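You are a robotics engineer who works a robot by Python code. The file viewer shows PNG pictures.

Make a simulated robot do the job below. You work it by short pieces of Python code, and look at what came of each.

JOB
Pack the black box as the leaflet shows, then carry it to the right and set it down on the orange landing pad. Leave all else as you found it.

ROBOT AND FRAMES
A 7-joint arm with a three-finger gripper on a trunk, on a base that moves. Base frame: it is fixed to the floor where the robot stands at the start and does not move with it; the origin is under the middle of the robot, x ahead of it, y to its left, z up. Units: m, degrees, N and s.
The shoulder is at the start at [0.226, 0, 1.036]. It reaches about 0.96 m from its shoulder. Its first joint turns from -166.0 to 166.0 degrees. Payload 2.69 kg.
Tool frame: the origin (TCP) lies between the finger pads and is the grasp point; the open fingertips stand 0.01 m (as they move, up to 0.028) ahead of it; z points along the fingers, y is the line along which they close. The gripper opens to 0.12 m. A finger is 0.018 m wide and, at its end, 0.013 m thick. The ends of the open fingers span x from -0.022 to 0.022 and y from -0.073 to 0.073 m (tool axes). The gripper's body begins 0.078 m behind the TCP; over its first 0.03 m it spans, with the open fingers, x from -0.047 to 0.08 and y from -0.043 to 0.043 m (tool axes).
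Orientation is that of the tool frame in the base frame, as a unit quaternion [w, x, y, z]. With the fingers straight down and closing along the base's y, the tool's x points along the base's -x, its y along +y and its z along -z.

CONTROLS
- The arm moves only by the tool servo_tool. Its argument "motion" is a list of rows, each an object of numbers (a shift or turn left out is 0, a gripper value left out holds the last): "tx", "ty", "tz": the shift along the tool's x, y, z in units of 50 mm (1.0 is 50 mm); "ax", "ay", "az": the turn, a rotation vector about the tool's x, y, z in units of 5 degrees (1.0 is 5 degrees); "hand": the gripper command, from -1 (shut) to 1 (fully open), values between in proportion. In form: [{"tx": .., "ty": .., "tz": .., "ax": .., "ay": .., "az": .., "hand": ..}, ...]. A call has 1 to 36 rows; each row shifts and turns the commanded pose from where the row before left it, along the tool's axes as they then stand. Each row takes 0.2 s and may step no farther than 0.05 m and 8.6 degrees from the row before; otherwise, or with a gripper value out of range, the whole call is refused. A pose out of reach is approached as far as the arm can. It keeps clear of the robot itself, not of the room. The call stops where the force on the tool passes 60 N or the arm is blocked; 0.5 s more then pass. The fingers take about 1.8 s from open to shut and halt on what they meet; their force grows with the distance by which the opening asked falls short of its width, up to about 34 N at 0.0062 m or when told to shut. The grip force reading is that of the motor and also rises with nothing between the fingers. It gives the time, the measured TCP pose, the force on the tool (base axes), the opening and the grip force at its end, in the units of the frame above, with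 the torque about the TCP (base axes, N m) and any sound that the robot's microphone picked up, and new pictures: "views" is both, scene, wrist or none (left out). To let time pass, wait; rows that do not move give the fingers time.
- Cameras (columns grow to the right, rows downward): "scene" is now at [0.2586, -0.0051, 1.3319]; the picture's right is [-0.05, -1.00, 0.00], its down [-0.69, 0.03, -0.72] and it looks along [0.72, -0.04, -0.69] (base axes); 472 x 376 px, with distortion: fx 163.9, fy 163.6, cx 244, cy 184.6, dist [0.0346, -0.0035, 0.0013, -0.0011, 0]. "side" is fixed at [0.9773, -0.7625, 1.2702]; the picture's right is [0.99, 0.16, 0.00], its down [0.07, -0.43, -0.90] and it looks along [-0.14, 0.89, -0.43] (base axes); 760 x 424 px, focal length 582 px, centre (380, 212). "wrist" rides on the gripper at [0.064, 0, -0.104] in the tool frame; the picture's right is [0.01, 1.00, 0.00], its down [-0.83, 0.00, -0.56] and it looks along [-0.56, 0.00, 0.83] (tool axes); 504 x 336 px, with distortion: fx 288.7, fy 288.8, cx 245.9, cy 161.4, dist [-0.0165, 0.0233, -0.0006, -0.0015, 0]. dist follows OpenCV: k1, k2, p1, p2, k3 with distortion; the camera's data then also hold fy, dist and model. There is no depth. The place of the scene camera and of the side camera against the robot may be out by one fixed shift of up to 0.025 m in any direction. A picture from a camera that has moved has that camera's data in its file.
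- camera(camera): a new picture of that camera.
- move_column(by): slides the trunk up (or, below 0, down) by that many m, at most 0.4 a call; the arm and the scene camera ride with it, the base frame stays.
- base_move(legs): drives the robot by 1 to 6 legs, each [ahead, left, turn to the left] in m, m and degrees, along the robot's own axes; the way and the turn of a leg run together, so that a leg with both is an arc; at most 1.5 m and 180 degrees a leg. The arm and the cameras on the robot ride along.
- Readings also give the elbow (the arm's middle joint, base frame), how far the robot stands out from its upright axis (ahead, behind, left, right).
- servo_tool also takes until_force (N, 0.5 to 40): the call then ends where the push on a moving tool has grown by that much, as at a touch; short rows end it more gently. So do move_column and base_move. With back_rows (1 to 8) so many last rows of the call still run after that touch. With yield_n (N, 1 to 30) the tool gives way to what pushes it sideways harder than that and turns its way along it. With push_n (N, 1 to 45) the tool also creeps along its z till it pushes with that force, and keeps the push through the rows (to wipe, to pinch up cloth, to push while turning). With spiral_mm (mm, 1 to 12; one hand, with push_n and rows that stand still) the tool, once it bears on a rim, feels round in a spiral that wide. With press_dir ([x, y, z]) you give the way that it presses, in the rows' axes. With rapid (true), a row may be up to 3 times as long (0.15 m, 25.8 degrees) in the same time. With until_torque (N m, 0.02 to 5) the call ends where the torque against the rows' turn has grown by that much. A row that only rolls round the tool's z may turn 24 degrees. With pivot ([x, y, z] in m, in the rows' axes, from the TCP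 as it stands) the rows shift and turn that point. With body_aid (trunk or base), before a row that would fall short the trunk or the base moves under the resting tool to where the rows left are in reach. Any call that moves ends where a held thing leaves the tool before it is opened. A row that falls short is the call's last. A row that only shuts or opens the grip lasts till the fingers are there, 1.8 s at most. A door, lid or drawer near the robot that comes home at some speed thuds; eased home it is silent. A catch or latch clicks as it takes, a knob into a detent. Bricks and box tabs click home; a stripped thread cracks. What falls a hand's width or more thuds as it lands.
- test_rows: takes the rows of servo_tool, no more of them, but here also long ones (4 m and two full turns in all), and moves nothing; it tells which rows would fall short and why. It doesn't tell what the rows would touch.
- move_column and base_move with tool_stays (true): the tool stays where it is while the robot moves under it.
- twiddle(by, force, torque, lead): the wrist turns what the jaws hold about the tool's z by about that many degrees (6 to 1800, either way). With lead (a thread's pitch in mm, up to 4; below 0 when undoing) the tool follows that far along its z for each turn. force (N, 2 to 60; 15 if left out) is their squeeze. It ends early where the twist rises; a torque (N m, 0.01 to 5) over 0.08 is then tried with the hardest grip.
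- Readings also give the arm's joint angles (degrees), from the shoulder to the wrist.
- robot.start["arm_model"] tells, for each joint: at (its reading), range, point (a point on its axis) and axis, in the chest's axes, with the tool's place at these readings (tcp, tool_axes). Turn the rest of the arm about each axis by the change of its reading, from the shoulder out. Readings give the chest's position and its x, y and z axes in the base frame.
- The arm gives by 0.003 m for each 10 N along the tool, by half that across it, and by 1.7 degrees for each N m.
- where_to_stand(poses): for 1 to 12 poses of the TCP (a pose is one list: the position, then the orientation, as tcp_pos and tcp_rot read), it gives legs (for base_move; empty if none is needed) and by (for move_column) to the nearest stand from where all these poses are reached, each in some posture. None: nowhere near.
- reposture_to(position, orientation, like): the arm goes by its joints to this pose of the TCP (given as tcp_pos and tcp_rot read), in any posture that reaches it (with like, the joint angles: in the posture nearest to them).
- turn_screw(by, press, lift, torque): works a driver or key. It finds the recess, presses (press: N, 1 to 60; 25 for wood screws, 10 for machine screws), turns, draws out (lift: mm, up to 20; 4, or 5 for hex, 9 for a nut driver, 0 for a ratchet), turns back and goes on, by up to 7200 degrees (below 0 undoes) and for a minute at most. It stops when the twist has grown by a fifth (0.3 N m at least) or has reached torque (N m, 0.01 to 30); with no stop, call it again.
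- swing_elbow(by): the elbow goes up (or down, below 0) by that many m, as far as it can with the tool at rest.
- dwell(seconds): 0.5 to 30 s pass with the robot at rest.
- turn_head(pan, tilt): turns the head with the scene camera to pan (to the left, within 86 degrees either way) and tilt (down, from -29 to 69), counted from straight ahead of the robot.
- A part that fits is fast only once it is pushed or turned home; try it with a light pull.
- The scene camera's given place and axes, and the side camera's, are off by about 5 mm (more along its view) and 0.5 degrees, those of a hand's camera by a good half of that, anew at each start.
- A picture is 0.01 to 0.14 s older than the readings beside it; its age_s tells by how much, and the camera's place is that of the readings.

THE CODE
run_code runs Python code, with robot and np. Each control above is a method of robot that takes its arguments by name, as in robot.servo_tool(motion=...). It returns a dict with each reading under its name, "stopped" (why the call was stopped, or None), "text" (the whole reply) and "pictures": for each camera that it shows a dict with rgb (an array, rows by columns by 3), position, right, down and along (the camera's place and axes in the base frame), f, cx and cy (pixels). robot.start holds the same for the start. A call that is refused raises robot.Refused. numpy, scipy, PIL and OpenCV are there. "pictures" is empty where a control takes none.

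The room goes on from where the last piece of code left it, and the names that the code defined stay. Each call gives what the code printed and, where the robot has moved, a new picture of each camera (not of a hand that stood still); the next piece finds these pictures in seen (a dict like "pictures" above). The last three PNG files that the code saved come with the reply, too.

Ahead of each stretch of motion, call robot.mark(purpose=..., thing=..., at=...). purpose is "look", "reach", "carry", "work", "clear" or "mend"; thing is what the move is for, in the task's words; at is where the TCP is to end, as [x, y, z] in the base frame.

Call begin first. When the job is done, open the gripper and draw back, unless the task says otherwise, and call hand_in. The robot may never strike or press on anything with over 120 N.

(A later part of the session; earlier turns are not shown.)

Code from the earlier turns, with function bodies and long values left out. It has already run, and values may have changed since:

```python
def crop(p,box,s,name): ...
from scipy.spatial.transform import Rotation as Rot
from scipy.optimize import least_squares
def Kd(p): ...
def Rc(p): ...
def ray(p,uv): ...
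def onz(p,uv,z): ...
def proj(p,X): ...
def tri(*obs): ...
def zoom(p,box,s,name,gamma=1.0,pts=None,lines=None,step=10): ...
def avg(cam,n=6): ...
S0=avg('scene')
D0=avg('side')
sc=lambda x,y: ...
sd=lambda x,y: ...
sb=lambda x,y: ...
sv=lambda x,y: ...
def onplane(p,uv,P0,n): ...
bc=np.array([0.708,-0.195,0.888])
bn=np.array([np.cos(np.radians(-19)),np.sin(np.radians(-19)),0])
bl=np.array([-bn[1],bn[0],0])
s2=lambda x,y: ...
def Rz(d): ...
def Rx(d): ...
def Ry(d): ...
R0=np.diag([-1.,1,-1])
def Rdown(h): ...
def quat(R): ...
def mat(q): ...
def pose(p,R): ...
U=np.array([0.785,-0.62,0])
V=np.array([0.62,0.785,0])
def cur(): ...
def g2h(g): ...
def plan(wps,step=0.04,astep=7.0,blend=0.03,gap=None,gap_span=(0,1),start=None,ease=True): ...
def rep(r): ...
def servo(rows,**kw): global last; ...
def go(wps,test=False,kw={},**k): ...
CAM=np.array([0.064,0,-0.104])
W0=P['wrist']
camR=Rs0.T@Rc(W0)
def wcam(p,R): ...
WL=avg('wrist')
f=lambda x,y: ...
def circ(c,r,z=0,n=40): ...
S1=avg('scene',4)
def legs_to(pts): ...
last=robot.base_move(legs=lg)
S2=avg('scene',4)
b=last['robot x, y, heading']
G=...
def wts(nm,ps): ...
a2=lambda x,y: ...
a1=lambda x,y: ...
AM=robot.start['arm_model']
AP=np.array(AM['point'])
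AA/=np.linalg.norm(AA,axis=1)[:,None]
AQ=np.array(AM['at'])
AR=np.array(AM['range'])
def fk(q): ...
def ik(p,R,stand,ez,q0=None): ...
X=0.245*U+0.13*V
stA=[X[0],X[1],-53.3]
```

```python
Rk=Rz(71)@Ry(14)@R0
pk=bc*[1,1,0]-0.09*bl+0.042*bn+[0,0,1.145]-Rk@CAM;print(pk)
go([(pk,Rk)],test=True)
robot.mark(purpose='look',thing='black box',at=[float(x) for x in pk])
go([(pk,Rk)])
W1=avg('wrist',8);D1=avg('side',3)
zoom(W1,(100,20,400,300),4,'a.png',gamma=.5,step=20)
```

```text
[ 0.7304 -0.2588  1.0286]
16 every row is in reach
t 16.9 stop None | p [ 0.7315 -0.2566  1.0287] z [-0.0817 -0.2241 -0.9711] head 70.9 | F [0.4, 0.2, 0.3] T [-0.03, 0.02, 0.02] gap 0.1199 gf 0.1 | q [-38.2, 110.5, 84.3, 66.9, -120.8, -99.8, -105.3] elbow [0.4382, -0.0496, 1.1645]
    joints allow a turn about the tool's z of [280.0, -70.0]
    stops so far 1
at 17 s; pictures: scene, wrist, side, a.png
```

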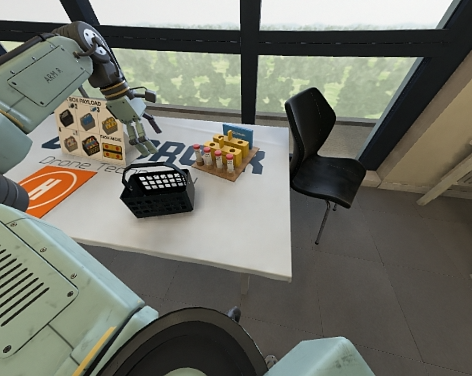

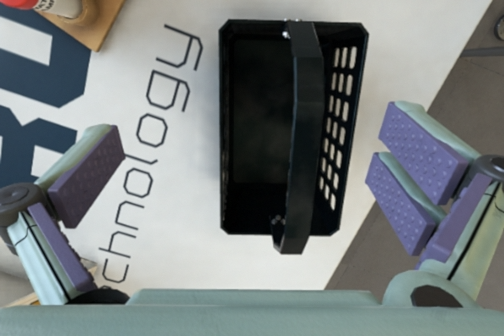

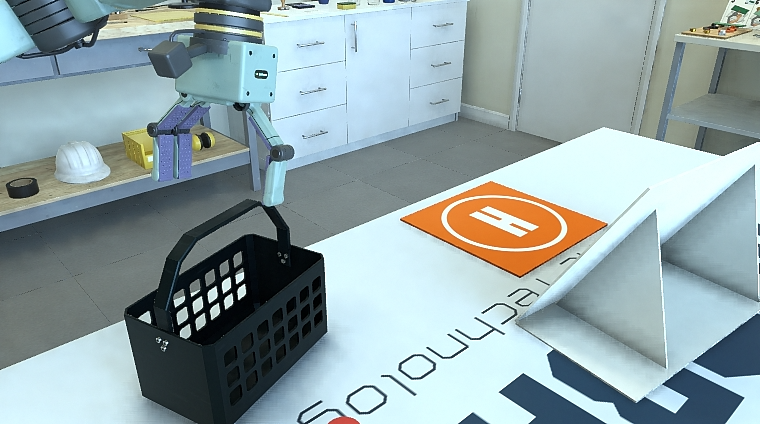

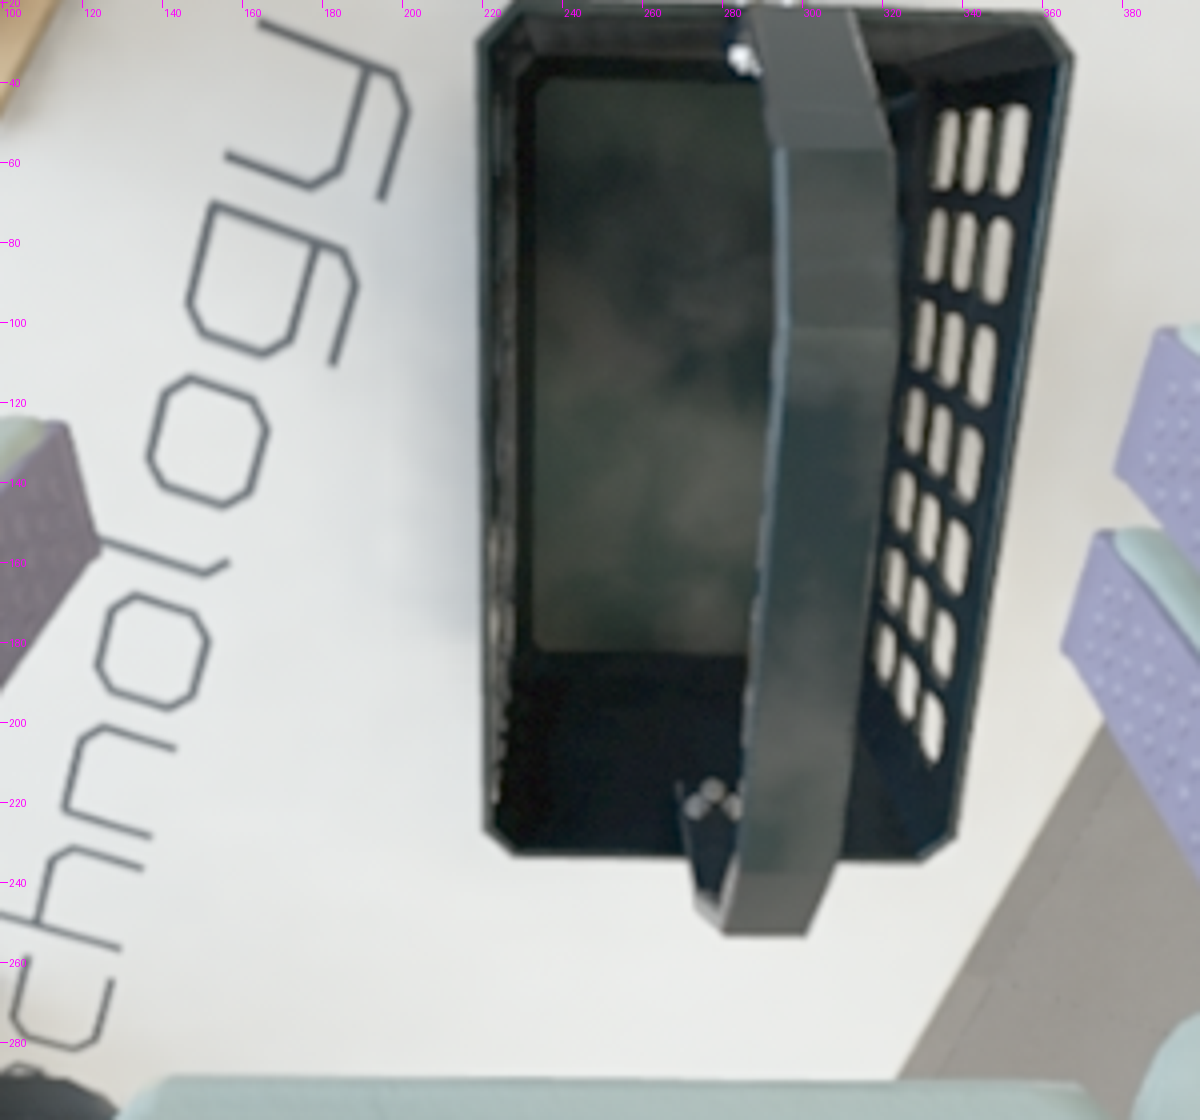

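```python
W1['tcp']=cur()
p_,R_=cur();print(R_.T@(W1['position']-p_),np.degrees(Rot.from_matrix(camR.T@R_.T@Rc(W1)).as_rotvec()))
w1=lambda x,y:(100+x/4-.5,20+y/4-.5)
def bx(X): d=np.array(X)-bc; return np.array([d@bl,d@bn,np.array(X)[2]])
for a in [(477,40),(485,830),(512,856),(922,863),(957,838),(1075,55),(1043,12)]: print(a,bx(onz(W1,w1(*a),0.888)))
for a in [(785,327),(897,330),(752,765),(850,765)]: print('handle',a,bx(onz(W1,w1(*a),0.976)))
for a in [(535,78),(533,652),(750,655)]: print('floor',a,bx(onz(W1,w1(*a),0.764)))
for a,b in [((477,40),(415,643)),((485,830),(855,290)),((512,856),(846,272)),((922,863),(578,195)),((957,838),(540,198)),((1075,55),(60,494)),((1043,12),(57,518)),((694,805),(704,284)),((713,790),(693,305)),((735,805),(677,275)),((897,330),(298,198)),((850,765),(549,56))]:
    X,e=tri((W1,w1(*a)),(D0,sb(*b)));print(bx(X),e)
zoom(D1,(130,0,310,220),4.5,'a.png',step=20)
zoom(W1,(205,5,385,125),7,'b.png',gamma=.4)
zoom(W1,(205,150,385,270),7,'c.png',gamma=.4)
```

```text
[ 0.0638  0.0001 -0.104 ] [ 0.0568 -0.043  -0.051 ]
(477, 40) [-0.1091  0.0635  0.888 ]
(485, 830) [0.0766 0.0667 0.888 ]
(512, 856) [0.0845 0.0598 0.888 ]
(922, 863) [ 0.0867 -0.0474  0.888 ]
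(957, 838) [ 0.0791 -0.0557  0.888 ]
(1075, 55) [-0.107 -0.059  0.888]
(1043, 12) [-0.1149 -0.0513  0.888 ]
handle (785, 327) [-0.064   0.0128  0.976 ]
handle (897, 330) [-0.0637 -0.0035  0.976 ]
handle (752, 765) [0.0078 0.0138 0.976 ]
handle (850, 765) [ 0.0078 -0.0025  0.976 ]
floor (535, 78) [-0.109   0.0562  0.764 ]
floor (533, 652) [0.0817 0.0591 0.764 ]
floor (750, 655) [ 0.0828 -0.0192  0.764 ]
[-0.1082  0.0642  0.8888] [0.0011, 0.0011]
[0.0806 0.0701 0.8928] [0.0069, 0.0069]
[0.087  0.063  0.8944] [0.0066, 0.0066]
[ 0.0823 -0.0403  0.9013] [0.0049, 0.0049]
[ 0.073  -0.0477  0.9032] [0.0041, 0.0041]
[-0.1083 -0.0586  0.8942] [0.0026, 0.0026]
[-0.116  -0.0512  0.8936] [0.0024, 0.0024]
[0.0762 0.0152 0.8844] [0.0049, 0.0049]
[0.0775 0.009  0.8742] [0.0047, 0.0047]
[0.0755 0.0047 0.8854] [0.005, 0.005]
[-0.0638 -0.0018  0.9803] [0.0008, 0.0008]
[0.011  0.0082 0.9891] [0.0123, 0.0123]
at 17 s; pictures: a.png, b.png, c.png
```

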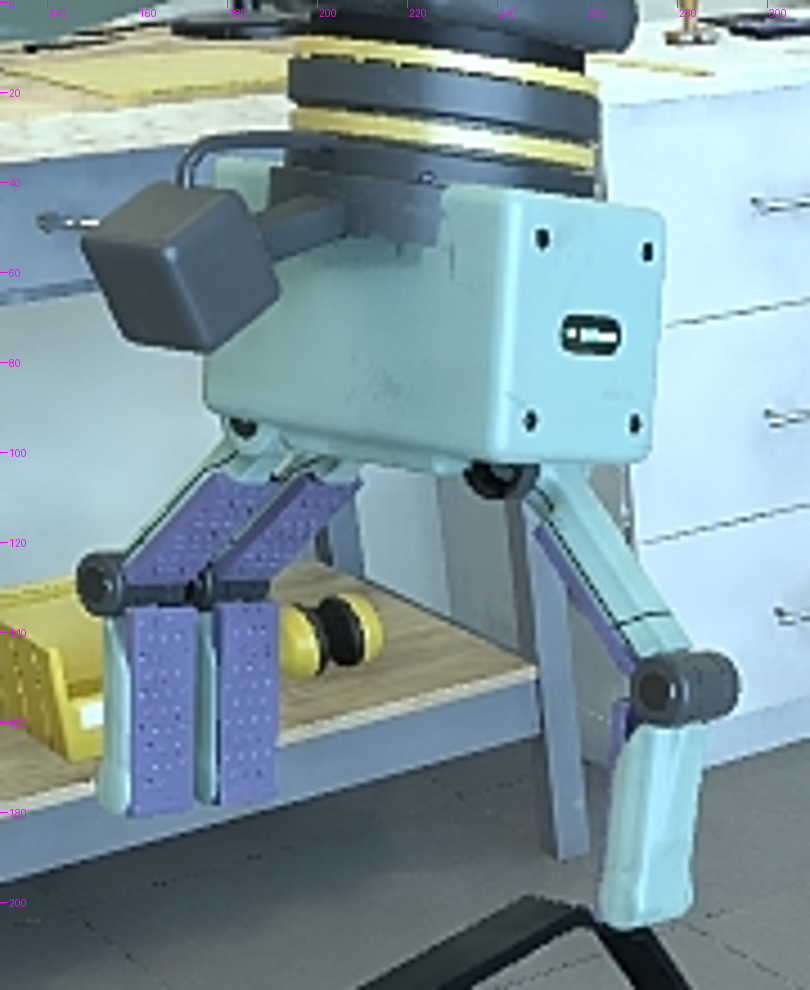

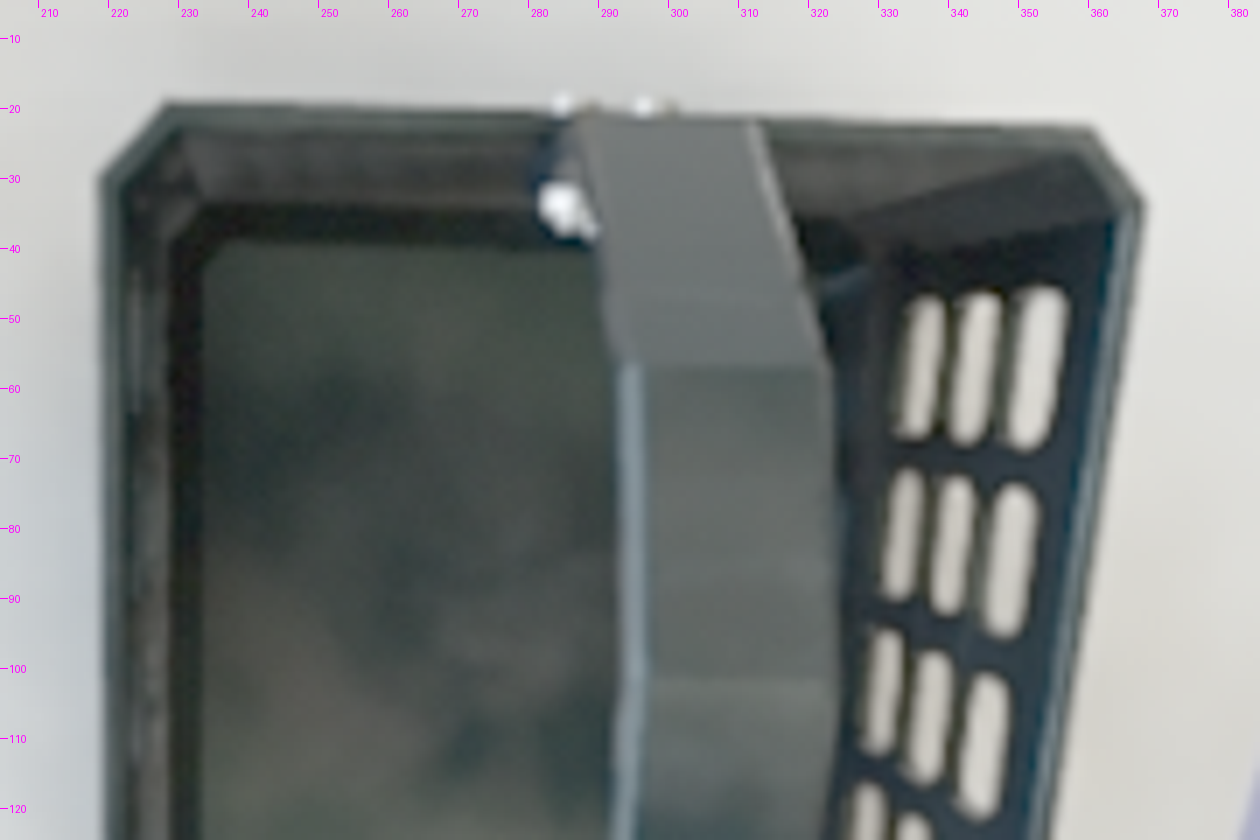

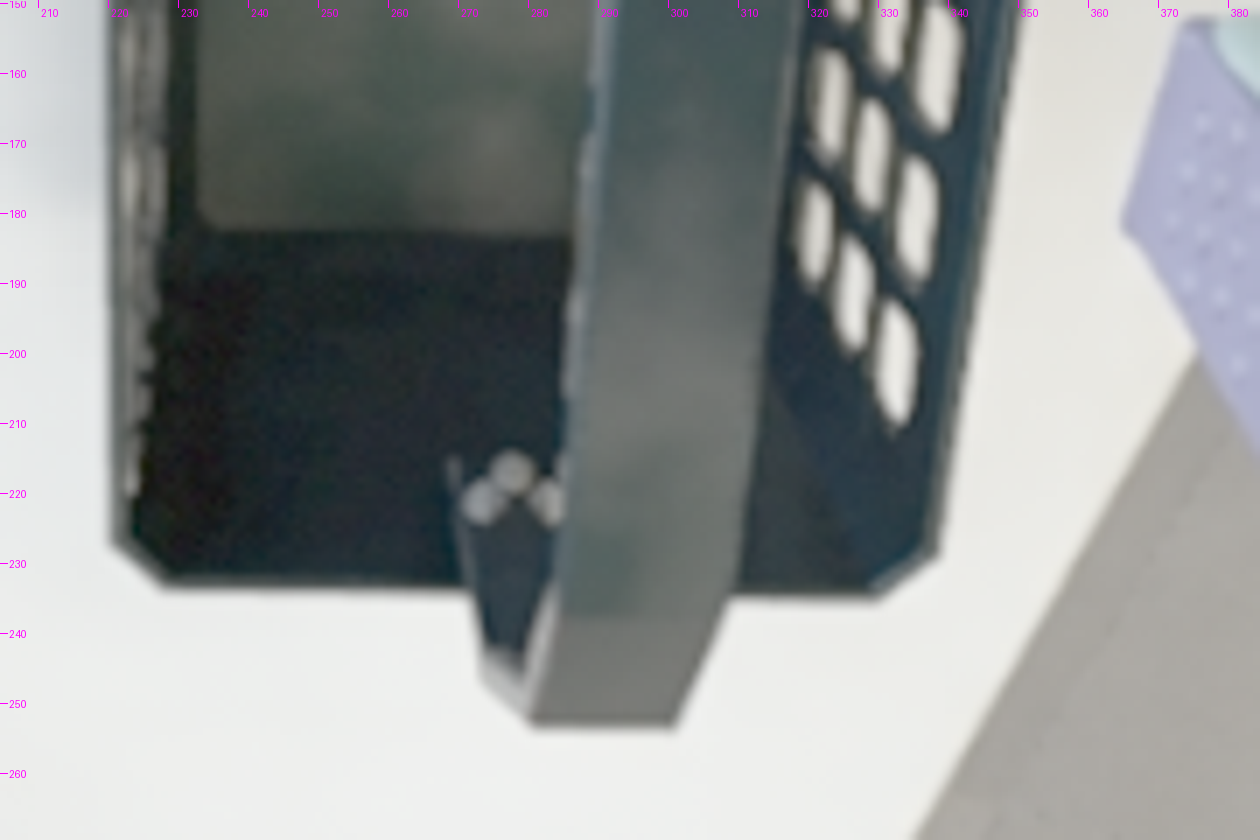

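```python
views={'S0':('scene',S0),'S1':('scene',S1),'S2':('scene',S2),'D0':('side',D0),'D1':('side',D1),'W1':('wrist',W1),'WL':('wrist',WL),'W0':('wrist',W0)}
T0=(np.array(robot.start['tcp_pos']),mat(robot.start['tcp_rot']));T1=W1['tcp']
par={}  # name:(value,prior mean,sigma)
def addp(n,v,s): v=np.atleast_1d(np.array(v,float)); par[n]=[v.copy(),v.copy(),np.ones(len(v))*s]
addp('shift',[0,0,0],.015)
addp('scene',np.zeros(6),np.array([.004,.004,.006,.007,.007,.007]));addp('side',np.zeros(6),np.array([.004,.004,.006,.007,.007,.007]));addp('wrist',np.zeros(6),np.array([.002,.002,.003,.004,.004,.004]))
for k in views:
    if views[k][0]!='side': addp('n'+k,np.zeros(6),np.array([.0007]*3+[.002]*3))
addp('box',[0.708,-0.195,0.75,71],np.array([.1,.1,.1,10]));addp('dim',[.107,.064,.008,.126],.02)
addp('hdl',[.009,.052,.215,.078,.197,.104,.155],.02)
addp('scr',[.017,-.06,-.095,-.135],.02);addp('tip',[.022,.004,.009,.06,.01],np.array([.0007,.0007,.0007,.0005,.001]))
obs=[]
def BX(a,b,z,v,key='box'):
    B=v[key];h=np.radians(B[3]);return np.array([B[0]+a*np.cos(h)+b*np.sin(h),B[1]+a*np.sin(h)-b*np.cos(h),B[2]+z])
def rim(sa,sb_,end,top=1,key='box'):
    return lambda v:BX(sa*(v['dim'][0]-(0 if end else v['dim'][2])),sb_*(v['dim'][1]-(v['dim'][2] if end else 0)),v['dim'][3]*top,v,key)
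def hd(sa,sb_,k,key='box'): return lambda v:BX(sa*v['hdl'][1+2*k],sb_*v['hdl'][0],v['hdl'][2+2*k],v,key)
Z=lambda x0,y0,s:(lambda x,y:(x0+x/s-.5,y0+y/s-.5))
wb=Z(205,5,7);wc=Z(205,150,7);d1=Z(130,0,4.5);d0=Z(180,0,8);s0=Z(0,80,6);b2=Z(110,150,11)
def ob(vw,uv,fn,s=.5): obs.append((vw,np.array(uv,float),fn,s))
for uv,fn in [(wb(163,99),rim(-1,1,1)),(wb(98,177),rim(-1,1,0)),(wb(1094,127),rim(-1,-1,1)),(wb(1147,200),rim(-1,-1,0)),(wc(110,543),rim(1,1,0)),(wc(161,589),rim(1,1,1)),(wc(880,602),rim(1,-1,1)),(wc(940,557),rim(1,-1,0)),
  (wb(645,678),hd(-1,1,0)),(wb(841,681),hd(-1,-1,0)),(wb(641,363),hd(-1,1,1)),(wb(831,367),hd(-1,-1,1)),(wb(592,113),hd(-1,1,2)),(wb(762,118),hd(-1,-1,2)),(wc(561,617),hd(1,1,0)),(wc(722,619),hd(1,-1,0)),(wc(531,729),hd(1,1,1)),(wc(678,731),hd(1,-1,1))]: ob('W1',uv,fn)
for uv,fn in [((368,648),rim(-1,1,1)),((417,640),rim(-1,1,0)),((57,518),rim(-1,-1,1)),((61,493),rim(-1,-1,0)),((855,289),rim(1,1,0)),((847,272),rim(1,1,1)),((578,195),rim(1,-1,1)),((540,198),rim(1,-1,0)),((869,587),rim(1,1,0,0)),((129,843),rim(-1,-1,1,0)),
  ((298,197),hd(-1,-1,0)),((345,210),hd(-1,1,0)),((549,56),hd(1,-1,0)),((228,290),hd(-1,-1,1)),((276,303),hd(-1,1,1)),((175,483),hd(-1,-1,2)),((223,499),hd(-1,1,2)),((655,81),hd(1,1,1)),((718,172),hd(1,1,2))]: ob('D0',sb(*uv),fn,.6)
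def tl(T,f): return lambda v:T[0]+T[1]@np.array(f(v))
tipf=[lambda v:[v['tip'][0],v['tip'][3],v['tip'][4]],lambda v:[v['tip'][1],v['tip'][3],v['tip'][4]],lambda v:[-v['tip'][1],v['tip'][3],v['tip'][4]],lambda v:[-v['tip'][0],v['tip'][3],v['tip'][4]],lambda v:[v['tip'][2],-v['tip'][3],v['tip'][4]],lambda v:[-v['tip'][2],-v['tip'][3],v['tip'][4]]]
for uv,f_ in zip([(130,816),(192,812),(218,805),(275,801)],tipf): ob('D1',d1(*uv),tl(T1,f_),.8)
for uv,f_ in zip([(478,668),(536,668),(570,669),(631,669)],tipf): ob('D0',d0(*uv),tl(T0,f_),.8)
scr=lambda sx,k:(lambda v:[sx*v['scr'][0],v['scr'][1],v['scr'][2+k]])
for vw,T,zf,L_ in [('D1',T1,d1,[(531,421),(635,424),(542,239),(648,252)]),('D0',T0,d0,[(281,330),(421,335),(262,167),(404,171)]),('S0',T0,s0,[(548,697),(608,627),(469,619),(540,547)])]:
    for uv,f_ in zip(L_,[scr(1,0),scr(-1,0),scr(1,1),scr(-1,1)]): ob(vw,zf(*uv),tl(T,f_),.7)
def free(n,L_,s=.6,flat=None):
    X=tri(*[(views[v][1],uv) for v,uv in L_])[0];addp(n,X,1.)
    for v_,uv in L_: ob(v_,uv,(lambda v,n=n:v[n]) if flat is None else (lambda v,n=n:np.r_[v[n][:2],v['box'][2]+flat]),s)
free('pad1',[('S0',sc(291,347)),('D0',sd(61,328)),('W0',(196.5,247.5)),('S1',Z(0,0,2.6)(286,546))],flat=.003)
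free('pad2',[('S0',sc(190,286)),('D0',sd(333,213)),('S1',Z(0,0,2.6)(124,523))],flat=.003)
free('pad3',[('S0',sc(304,224)),('D0',sd(683,343)),('WL',f(337,805))],flat=.003)
free('pad4',[('S0',sc(402,267)),('D0',sd(420,498)),('WL',f(846,942))],flat=.003)
free('lTR',[('S0',sc(522,110)),('D0',sd(805,235)),('WL',f(1211,281))])
free('lBR',[('S0',sc(468,268)),('D0',sd(406,630)),('WL',f(1084,880))],s=1)
free('tabl',[('S0',sc(27,208)),('D0',sd(671,52))],flat=0,s=1)
def fix(kind,p,v=None,n=None):
    v=v or {k:x[0] for k,x in par.items()}
    c=v[kind]+(v['n'+n] if n and 'n'+n in v else 0);R=Rc(p);q=dict(p)
    q['position']=np.array(p['position'])+R@c[:3]+(v['shift'] if kind!='wrist' else 0)
    M=R@Rot.from_rotvec(c[3:]).as_matrix();q.update(right=M[:,0],down=M[:,1],along=M[:,2]);return q
def solve(show=1.3):
    ks=list(par);ix=np.cumsum([0]+[len(par[k][0]) for k in ks])
    un=lambda x:{k:x[ix[i]:ix[i+1]] for i,k in enumerate(ks)}
    m=np.concatenate([par[k][1] for k in ks]);sg=np.concatenate([par[k][2] for k in ks])
    grp={n:[o for o in obs if o[0]==n] for n in views};grp={n:g for n,g in grp.items() if g}
    def res(x,raw=False):
        v=un(x);r=[]
        for n,g in grp.items():
            e=proj(fix(*views[n],v,n),[o[2](v) for o in g])-np.array([o[1] for o in g])
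            if raw:
                for o,ee in zip(g,e):
                    if np.linalg.norm(ee)>show: print('  off',n,o[1].round(1),ee.round(1))
            r.append((e/np.array([o[3] for o in g])[:,None]).ravel())
        return np.concatenate(r+[(x-m)/sg])
    s=least_squares(res,np.concatenate([par[k][0] for k in ks]),loss='soft_l1',f_scale=2,x_scale=np.minimum(sg,.02));res(s.x,True)
    sd_=un(np.sqrt(np.diag(np.linalg.inv(s.jac.T@s.jac))))
    for k,x in un(s.x).items(): par[k][0]=x
    return un(s.x),sd_
v,sdv=solve()
for k in ['shift','scene','side','wrist','box','dim','hdl','scr','tip','pad1','pad2','pad3','pad4']: print(k,v[k],sdv[k])
print(proj(fix('wrist',W1),[tl(T1,f_)(v) for f_ in tipf]))
zoom(W1,(350,90,450,270),6,'a.png');zoom(W1,(30,110,140,240),7,'b.png')
```

```text
off W1 [313.4  21.4] [-1.4 -0.1]
shift [ 0.0024 -0.0095 -0.0109] [0.0033 0.0042 0.0036]
scene [0.0019 0.0025 0.0004 0.0005 0.0023 0.0012] [0.0034 0.0031 0.0037 0.003  0.0037 0.0037]
side [ 0.0012 -0.0013  0.0005 -0.0042 -0.003  -0.0062] [0.0032 0.0032 0.0043 0.001  0.0017 0.0013]
wrist [-0.0004  0.0011 -0.0056 -0.0027  0.0033 -0.0075] [0.0012 0.0011 0.0012 0.0024 0.0026 0.0024]
box [ 0.7047 -0.2026  0.7506 70.3734] [0.0008 0.0011 0.0017 0.1341]
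dim [0.1104 0.0671 0.0086 0.1199] [0.0005 0.0004 0.0002 0.0008]
hdl [0.0092 0.0528 0.2083 0.0804 0.1926 0.1073 0.1474] [0.0001 0.0003 0.001  0.0004 0.001  0.0005 0.0009]
scr [ 0.0171 -0.0433 -0.0929 -0.1291] [0.0004 0.0009 0.0011 0.0011]
tip [0.0219 0.0041 0.009  0.0603 0.0104] [0.0005 0.0005 0.0007 0.0005 0.001 ]
pad1 [0.8575 0.2352 0.765 ] [0.0013 0.0018 1.    ]
pad2 [1.0328 0.4559 0.7649] [0.0018 0.0031 1.    ]
pad3 [1.2522 0.2797 0.7653] [0.0021 0.0022 1.    ]
pad4 [1.0771 0.0612 0.7674] [0.0014 0.0016 1.    ]
[[385.2384  93.865 ]
 [374.5357 130.5864]
 [370.0811 145.854 ]
 [361.3947 175.5571]
 [112.2271 117.5991]
 [121.2414 151.3771]]
at 17 s; pictures: a.png, b.png
```

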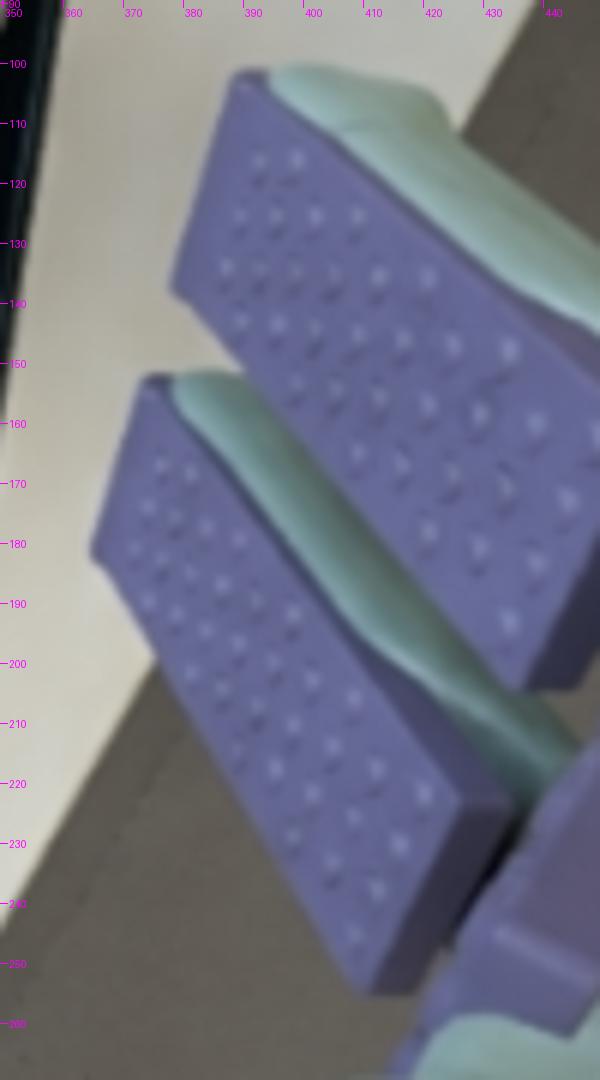

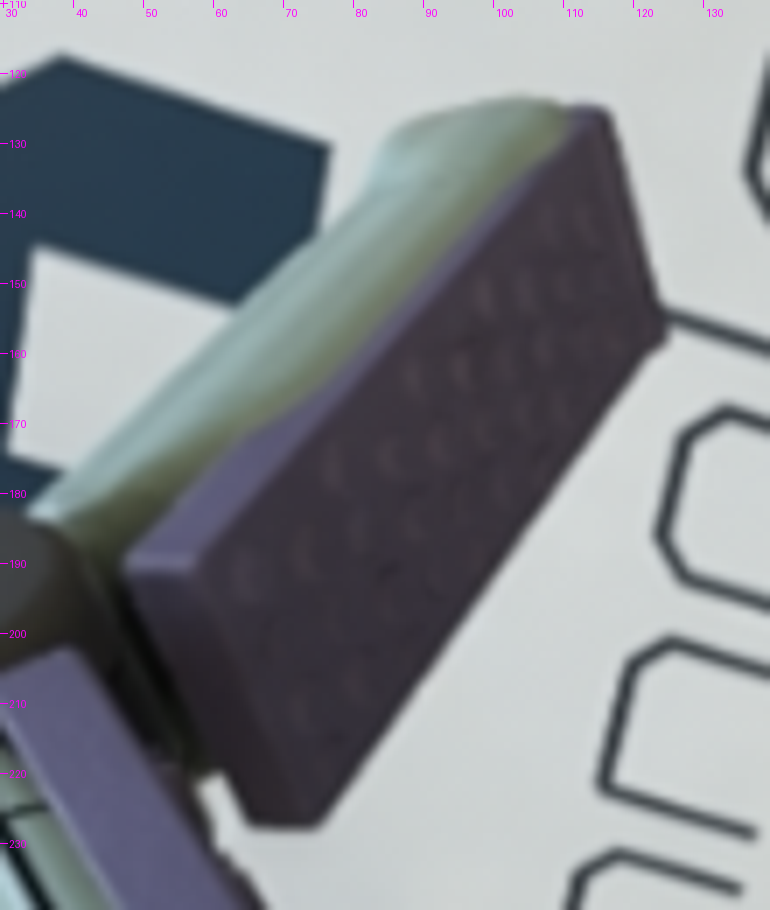

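```python
hist=[(W0,T0),(W1,T1),(WL,(np.array([0.958,0.147,1.0511]),None))]
Rm=Rot.from_matrix([T[1].T@Rc(w) for w,T in hist[:2]]).mean().as_matrix()
WT={k:W1[k] for k in('f','fy','cx','cy','dist','rgb')};WT.update(position=np.array([0.064,0.0002,-0.1037]),right=Rm[:,0],down=Rm[:,1],along=Rm[:,2])
views['WT']=('wrist',WT);addp('nWT',np.zeros(6),np.array([.0003]*3+[.001]*3));addp('padl',[.034],.01)
wa=Z(350,90,6);wb2=Z(30,110,7)
for uv,f_ in zip([wa(233,72),wa(168,292),wa(141,377),wa(89,556),wb2(610,106),wb2(670,338)],tipf): ob('WT',uv,f_,.8)
for uv,i in [(wa(513,691),1),(wa(464,799),2),(wa(359,994),3),(wb2(197,567),4),(wb2(320,829),5)]: ob('WT',uv,lambda v,i=i:np.array(tipf[i](v))-[0,0,v['padl'][0]],.8)
v,sdv=solve()
for k in ['shift','scene','side','wrist','box','dim','hdl','scr','tip','padl']: print(k,v[k],sdv[k])
Df=fix('side',D1);tf=lambda X:T1[1].T@(X-T1[0])
for n,uv,x in [('knuckle single',(655,690),.011),('knuckle dbl',(100,583),.024),('pivot dbl',(243,427),.023),('pivot single',(487,478),.012),('body low',(497,462),.024),('body low2',(205,400),.024),('body top',(503,192),.024),('outer single top',(585,466),-.007),('outer single low',(690,650),-.007),('knuckle top',(655,652),.011),('inner pad top',(535,530),.009),('inner pad low',(630,675),.009),('outer dbl top',(222,440),.02),('inner dbl top',(216,476),.022)]:
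    print(n,tf(onplane(Df,d1(*uv),T1[0]+T1[1][:,0]*x,T1[1][:,0])))
```

```text
off W1 [313.4  21.4] [-1.3 -0.1]
  off WT [377.5 138.2] [ 1.2 -1.8]
  off WT [373.  152.3] [ 1.2 -1.1]
  off WT [364.3 182.2] [ 1.1 -2.1]
  off WT [116.6 124.6] [-1.3 -0.6]
  off WT [125.2 157.8] [-1.5 -1.4]
  off WT [435.  204.7] [-1.3  0.9]
  off WT [426.8 222.7] [-2.   0.5]
  off WT [ 75.2 227.9] [0.7 1.3]
shift [ 0.0025 -0.0094 -0.0114] [0.0033 0.0042 0.0037]
scene [0.0018 0.0025 0.     0.0003 0.0034 0.0016] [0.0034 0.0031 0.0037 0.003  0.0037 0.0037]
side [ 0.0015 -0.0012  0.0003 -0.0042 -0.0038 -0.0055] [0.0032 0.0032 0.0043 0.001  0.0016 0.0013]
wrist [-0.0022 -0.0006 -0.0053 -0.001   0.0043 -0.0077] [0.0005 0.0007 0.0011 0.0021 0.0025 0.0017]
box [ 0.7051 -0.2041  0.7505 70.3855] [0.0006 0.0009 0.0017 0.1198]
dim [0.1101 0.067  0.0085 0.1204] [0.0005 0.0004 0.0002 0.0008]
hdl [0.0092 0.0527 0.2085 0.0802 0.1929 0.107  0.1478] [0.0001 0.0003 0.001  0.0004 0.001  0.0005 0.0009]
scr [ 0.0171 -0.0435 -0.0924 -0.1287] [0.0004 0.0009 0.0011 0.0011]
tip [0.0214 0.0041 0.0087 0.0606 0.0105] [0.0003 0.0002 0.0002 0.0004 0.001 ]
padl [0.0473] [0.0005]
knuckle single [ 0.011  -0.0754 -0.0416]
knuckle dbl [ 0.024   0.0707 -0.0416]
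pivot dbl [ 0.023   0.03   -0.0817]
pivot single [ 0.012  -0.0286 -0.0787]
body low [ 0.024  -0.0412 -0.0837]
body low2 [ 0.024   0.0405 -0.0861]
body top [ 0.024  -0.0385 -0.1368]
outer single top [-0.007  -0.0389 -0.0827]
outer single low [-0.007  -0.0703 -0.048 ]
knuckle top [ 0.011  -0.0747 -0.0494]
inner pad top [ 0.009  -0.0398 -0.0694]
inner pad low [ 0.009  -0.0673 -0.0432]
outer dbl top [ 0.02    0.0391 -0.0777]
inner dbl top [ 0.022   0.0385 -0.07  ]
at 17 s; pictures: none, as the robot has not moved
```

```python
lg=legs_to([(0.262*U+0.138*V,-50)]);print(lg)
robot.mark(purpose='reach',thing='gel pack',at=[0.96,-0.66,0.89])
last=robot.base_move(legs=lg);rep(last)
b=last['robot x, y, heading'];print(b,np.array(b)@U,np.array(b)@V)
```

```text
[[0.2635130531542276, 0.3234829473813605, -50.1]]
t 20.0 stop None | p [ 0.786  -0.6744  1.0284] z [-0.226  -0.0858 -0.9703] head 21.7 | F [0.4, -0.1, 0.3] T [0.0, -0.03, -0.02] gap 0.1199 gf 0.1 | q [-38.2, 110.4, 84.2, 67.0, -120.9, -99.8, -105.3] elbow [0.7505, -0.3183, 1.166]
    stops so far 1
[0.2771, -0.046, -49.1] 0.2460435 0.135692
at 20 s; pictures: scene, wrist, side
```

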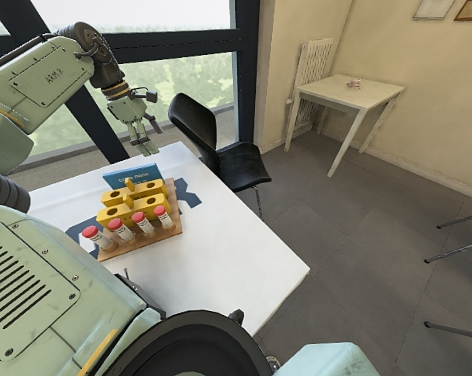

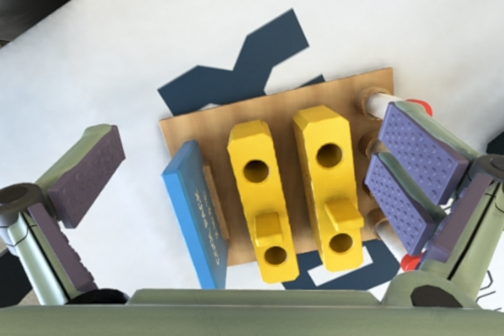

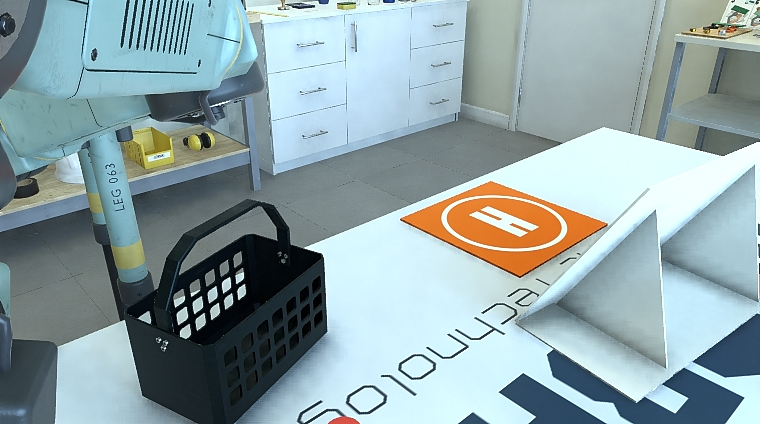

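```python
W2=avg('wrist',8);W2['tcp']=cur();S3=avg('scene',6);print(last['text'])
zoom(W2,(150,110,310,300),6,'a.png')
zoom(W2,(280,60,440,290),5,'b.png')
zoom(S3,(72,150,197,270),8,'c.png')
```

```text
time_s: 20.0
tcp_pos: [0.786, -0.6744, 1.0284]
tcp_rot: [-0.12, -0.187, 0.975, -0.021]
wrist_force: [0.4, -0.1, 0.3]
torque: [0.0, -0.03, -0.02]
finger_gap: 0.1199
grasp_force: 0.1
joint angles: [-38.2, 110.4, 84.2, 67.0, -120.9, -99.8, -105.3]
elbow: [0.7505, -0.3183, 1.166]
trunk travel left (down, up): [-0.614, 0.0]
robot x, y, heading: [0.2771, -0.046, -49.1]
stands out: [0.889, 0.306, 0.306, 0.306]
chest position: [0.3625, -0.1431, 1.0355]
chest axes: [[0.6543, -0.7563, 0.0005], [0.7563, 0.6543, 0.0001], [-0.0004, 0.0003, 1.0]]
head pan, tilt: [-28.1, 46.0]
stops so far: 1
at 20 s; pictures: a.png, b.png, c.png
```

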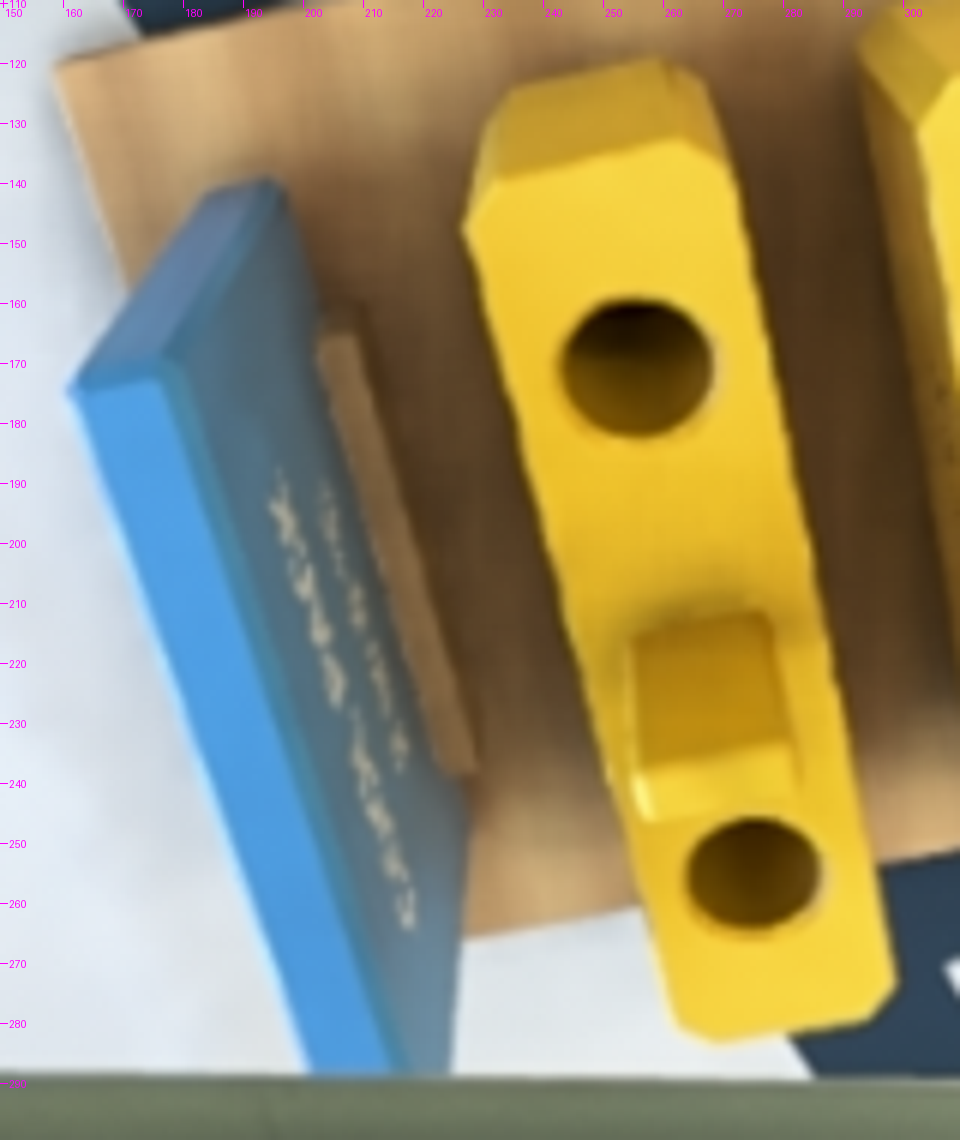

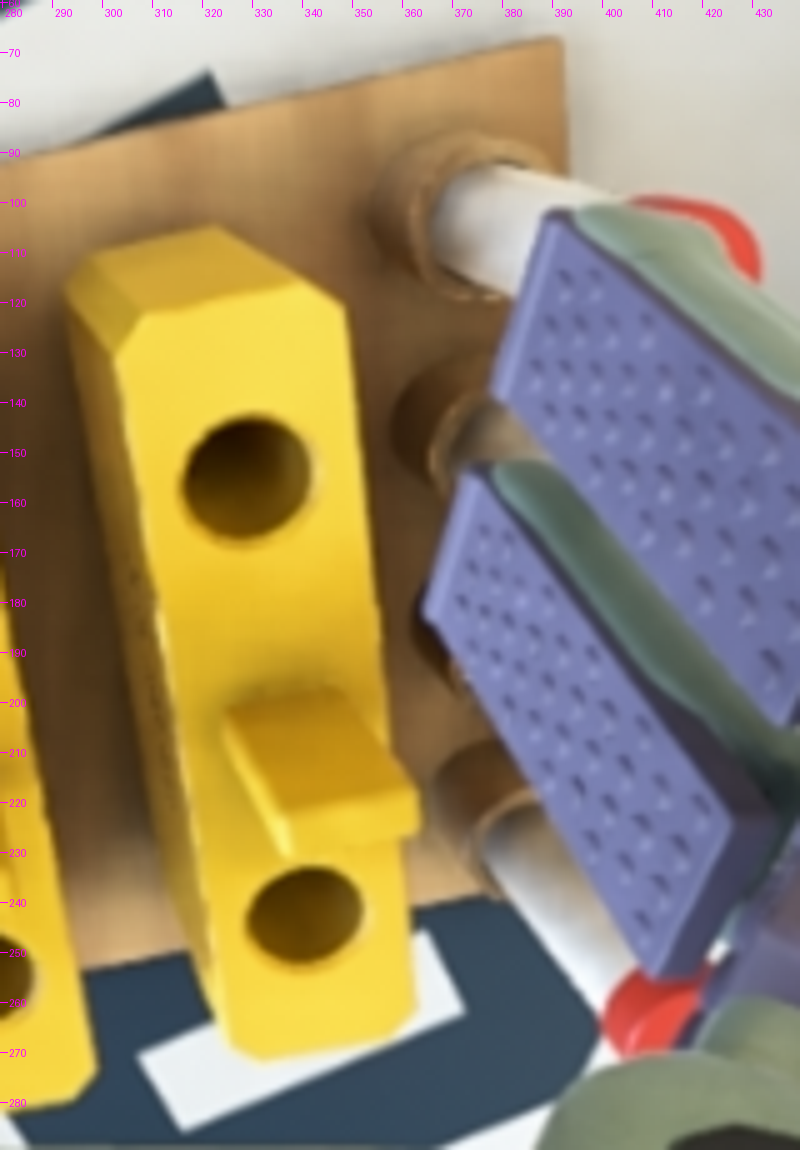

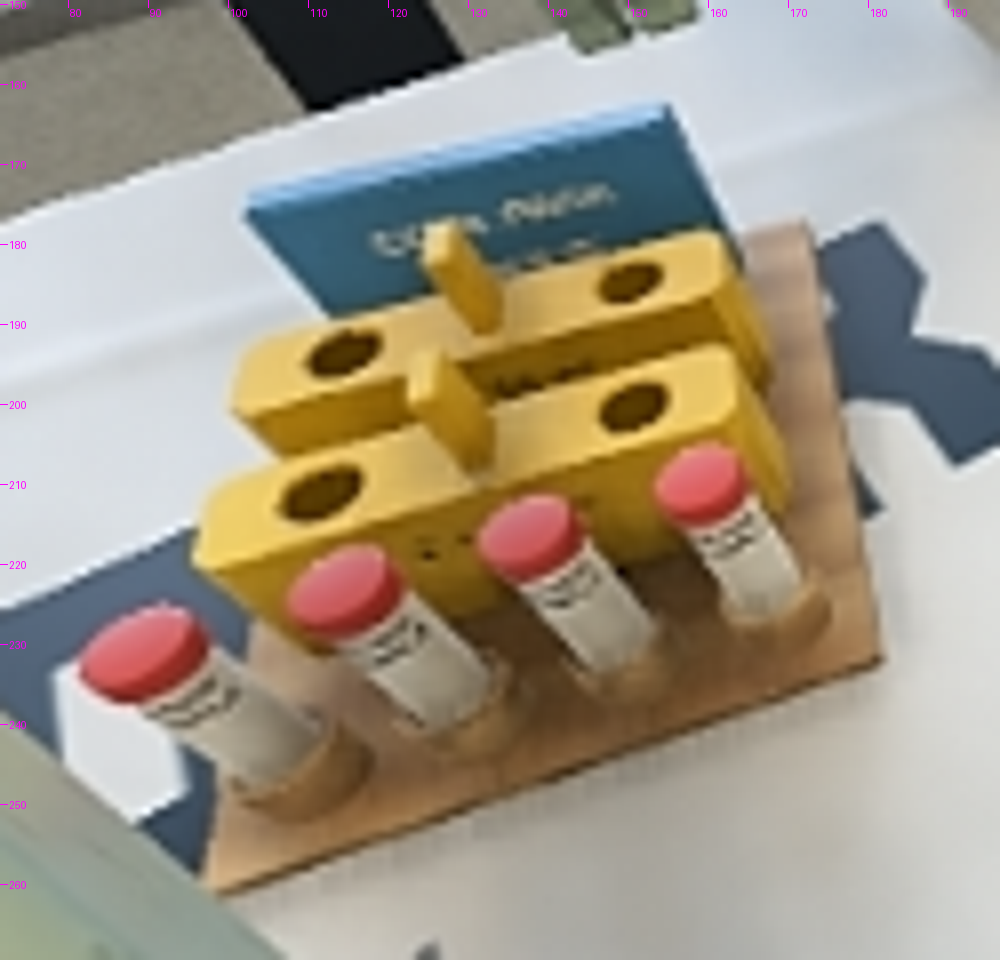

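```python
def addv(n,kind,p):
    views[n]=(kind,p)
    if kind!='side': addp('n'+n,np.zeros(6),np.array([.0007]*3+[.002]*3))
addv('W2','wrist',W2);addv('S3','scene',S3)
za=Z(150,110,6);zb=Z(280,60,5);zc=Z(72,150,8)
addp('h1',[0.865,-0.528,33.7],np.array([.1,.1,10]));addp('h2',[0.917,-0.6,33.7],np.array([.1,.1,10]));addp('hd',[.103,.026,.008,.845,.061,.756],np.array([.02,.02,.02,.02,.02,.003]))
addp('pk',[0.96,-0.66,36],np.array([.1,.1,10]));addp('pd',[.09,.009,.878],.02)
def OX(key,a,b,z,v):
    B=v[key];h=np.radians(B[2]);return np.array([B[0]+a*np.cos(h)+b*np.sin(h),B[1]+a*np.sin(h)-b*np.cos(h),z])
def hc(key,sa,sb_,end,top=1): return lambda v:OX(key,sa*(v['hd'][0]-(0 if end else v['hd'][2])),sb_*(v['hd'][1]-(v['hd'][2] if end else 0)),v['hd'][3] if top else v['hd'][5],v)
def hh(key,sa): return lambda v:OX(key,sa*v['hd'][4],0,v['hd'][3],v)
order=[(-1,1,1),(-1,1,0),(-1,-1,1),(-1,-1,0),(1,1,0),(1,1,1),(1,-1,1),(1,-1,0),(-1,1,1,0),(-1,-1,1,0)]
for uv,o in zip([(496,181),(463,228),(680,138),(732,170),(678,1023),(717,1043),(868,1019),(898,984),(510,88),(660,57)],order): ob('W2',za(*uv),hc('h2',*o))
for uv,o in zip([(143,315),(115,355),(304,280),(346,307),(229,1044),(263,1062),(391,1040),(418,1010),(90,251),(217,224)],order): ob('W2',zb(*uv),hc('h1',*o))
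for key,sa,L_ in [('h2',-1,[za(637,367),zc(630,282),s2(697,381),a1(582,336),a2(663,327)]),('h2',1,[za(754,872),zc(344,353),s2(420,260),a1(336,278),a2(434,266)]),('h1',-1,[zb(247,477),zc(634,406),s2(601,459),a1(522,427),a2(568,427)]),('h1',1,[zb(305,914),zc(320,493),s2(320,323),a1(267,363),a2(328,354)])]:
    for vw,uv in zip(['W2','S3','S0','S1','S2'],L_): ob(vw,uv,hh(key,sa),.35)
pc=lambda sa,sb_,top,ch=0,dz=0:(lambda v:OX('pk',sa*(v['pd'][0]-ch),sb_*(v['pd'][1]-ch),(v['pd'][2] if top else v['hd'][5])+dz,v))
ob('W2',za(76,392),pc(-1,1,1,.002));ob('W2',za(155,378),pc(-1,-1,1,.002));ob('W2',za(205,190),pc(-1,1,0,0,.002),1);ob('W2',za(280,175),pc(-1,-1,0,0,.002),1);ob('W2',za(472,820),pc(1,-1,0,0,.002),2)
ob('S3',zc(243,212),pc(1,-1,1,0,-.002));ob('S3',zc(666,101),pc(-1,1,1,.001));ob('S3',zc(250,188),pc(1,1,1,.001),.8)
ob('S0',s2(923,270),pc(-1,1,1,.001),.8);ob('S0',s2(487,103),pc(1,1,1,.001),.8);ob('S2',a2(453,110),pc(1,-1,1,0,-.002),.8);ob('S1',a1(337,126),pc(1,-1,1,0,-.002),.8)
free('tr1',[('W2',za(52,64)),('S3',zc(806,218)),('S0',s2(878,505)),('S2',a2(900,398)),('S1',a1(752,412))])
free('tr2',[('W2',zb(563,36)),('S3',zc(884,655)),('S0',s2(529,828)),('S2',a2(594,797)),('S1',a1(561,783))])
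for i,L_ in enumerate([[zc(141,645),s2(170,302),a1(121,372),a2(138,366)],[zc(340,585),s2(308,369),a1(258,410),a2(264,405)],[zc(528,530),s2(456,442),a1(398,447),a2(397,444)],[zc(699,478),s2(622,520),a1(546,485),a2(535,489)]]):
    free('v%d'%(i+1),list(zip(['S3','S0','S1','S2'],L_)))
free('tab2',[('W2',za(716,783)),('S3',zc(441,243)),('S0',s2(612,215)),('S2',a2(538,190))]);free('tab1',[('W2',zb(350,823)),('S3',zc(428,376)),('S0',s2(500,297)),('S2',a2(436,280))])
v,sdv=solve(2)
for k in ['wrist','box','dim','hdl','h1','h2','hd','pk','pd','tr1','tr2','v1','v2','v3','v4','tab1','tab2']: print(k,v[k],sdv[k])
Wf=fix('wrist',W2,v,'W2')
for uv in [za(76,392),za(155,378),za(312,1070),za(392,1070)]: print(onz(Wf,uv,v['pd'][2]))
Ls=[[pc(a,b,t,0,-.002*t)(v) for a,b in [(-1,-1),(-1,1),(1,1),(1,-1),(-1,-1)]] for t in (0,1)]
zoom(Wf,(150,110,310,300),6,'a.png',lines=Ls)
```

```text
off WT [377.5 138.2] [ 1.3 -1.8]
  off WT [364.3 182.2] [ 1.3 -2.1]
  off WT [426.8 222.7] [-2.1  0.6]
  off W2 [228.2 246.2] [0.5 2.3]
wrist [-0.0017 -0.0007 -0.0049 -0.0006  0.001  -0.0076] [0.0005 0.0007 0.0011 0.0019 0.0022 0.0016]
box [ 0.7051 -0.2041  0.7508 70.3514] [0.0006 0.0009 0.0017 0.1173]
dim [0.1098 0.0668 0.0085 0.1202] [0.0005 0.0003 0.0002 0.0008]
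hdl [0.0091 0.0525 0.2081 0.08   0.1925 0.1067 0.1475] [0.0001 0.0003 0.001  0.0004 0.001  0.0005 0.0009]
h1 [ 0.8605 -0.5293 35.0241] [0.0013 0.0012 0.1864]
h2 [ 0.9096 -0.5989 35.2637] [0.0014 0.0011 0.1766]
hd [0.1029 0.0251 0.0078 0.8402 0.0603 0.762 ] [0.0006 0.0002 0.0002 0.0019 0.0003 0.0027]
pk [ 0.9558 -0.6683 35.4759] [0.0022 0.0015 0.7305]
pd [0.0924 0.0088 0.8792] [0.0008 0.0004 0.0025]
tr1 [ 0.8724 -0.772   0.7536] [0.0019 0.0019 0.0037]
tr2 [ 0.6886 -0.5097  0.7543] [0.0013 0.0015 0.0024]
v1 [ 0.8931 -0.4117  0.8676] [0.0066 0.0029 0.0053]
v2 [ 0.8404 -0.4462  0.8696] [0.0059 0.0032 0.0051]
v3 [ 0.7895 -0.4816  0.8696] [0.0053 0.0036 0.005 ]
v4 [ 0.7389 -0.5169  0.8701] [0.0047 0.0039 0.0049]
tab1 [ 0.8606 -0.5292  0.8894] [0.0015 0.0014 0.0022]
tab2 [ 0.9091 -0.5997  0.8911] [0.0018 0.0013 0.0024]
[ 0.8861 -0.7267  0.8792]
[ 0.8786 -0.7151  0.8792]
[ 1.0076 -0.6421  0.8792]
[ 1.0017 -0.6276  0.8792]
at 20 s; pictures: a.png
```

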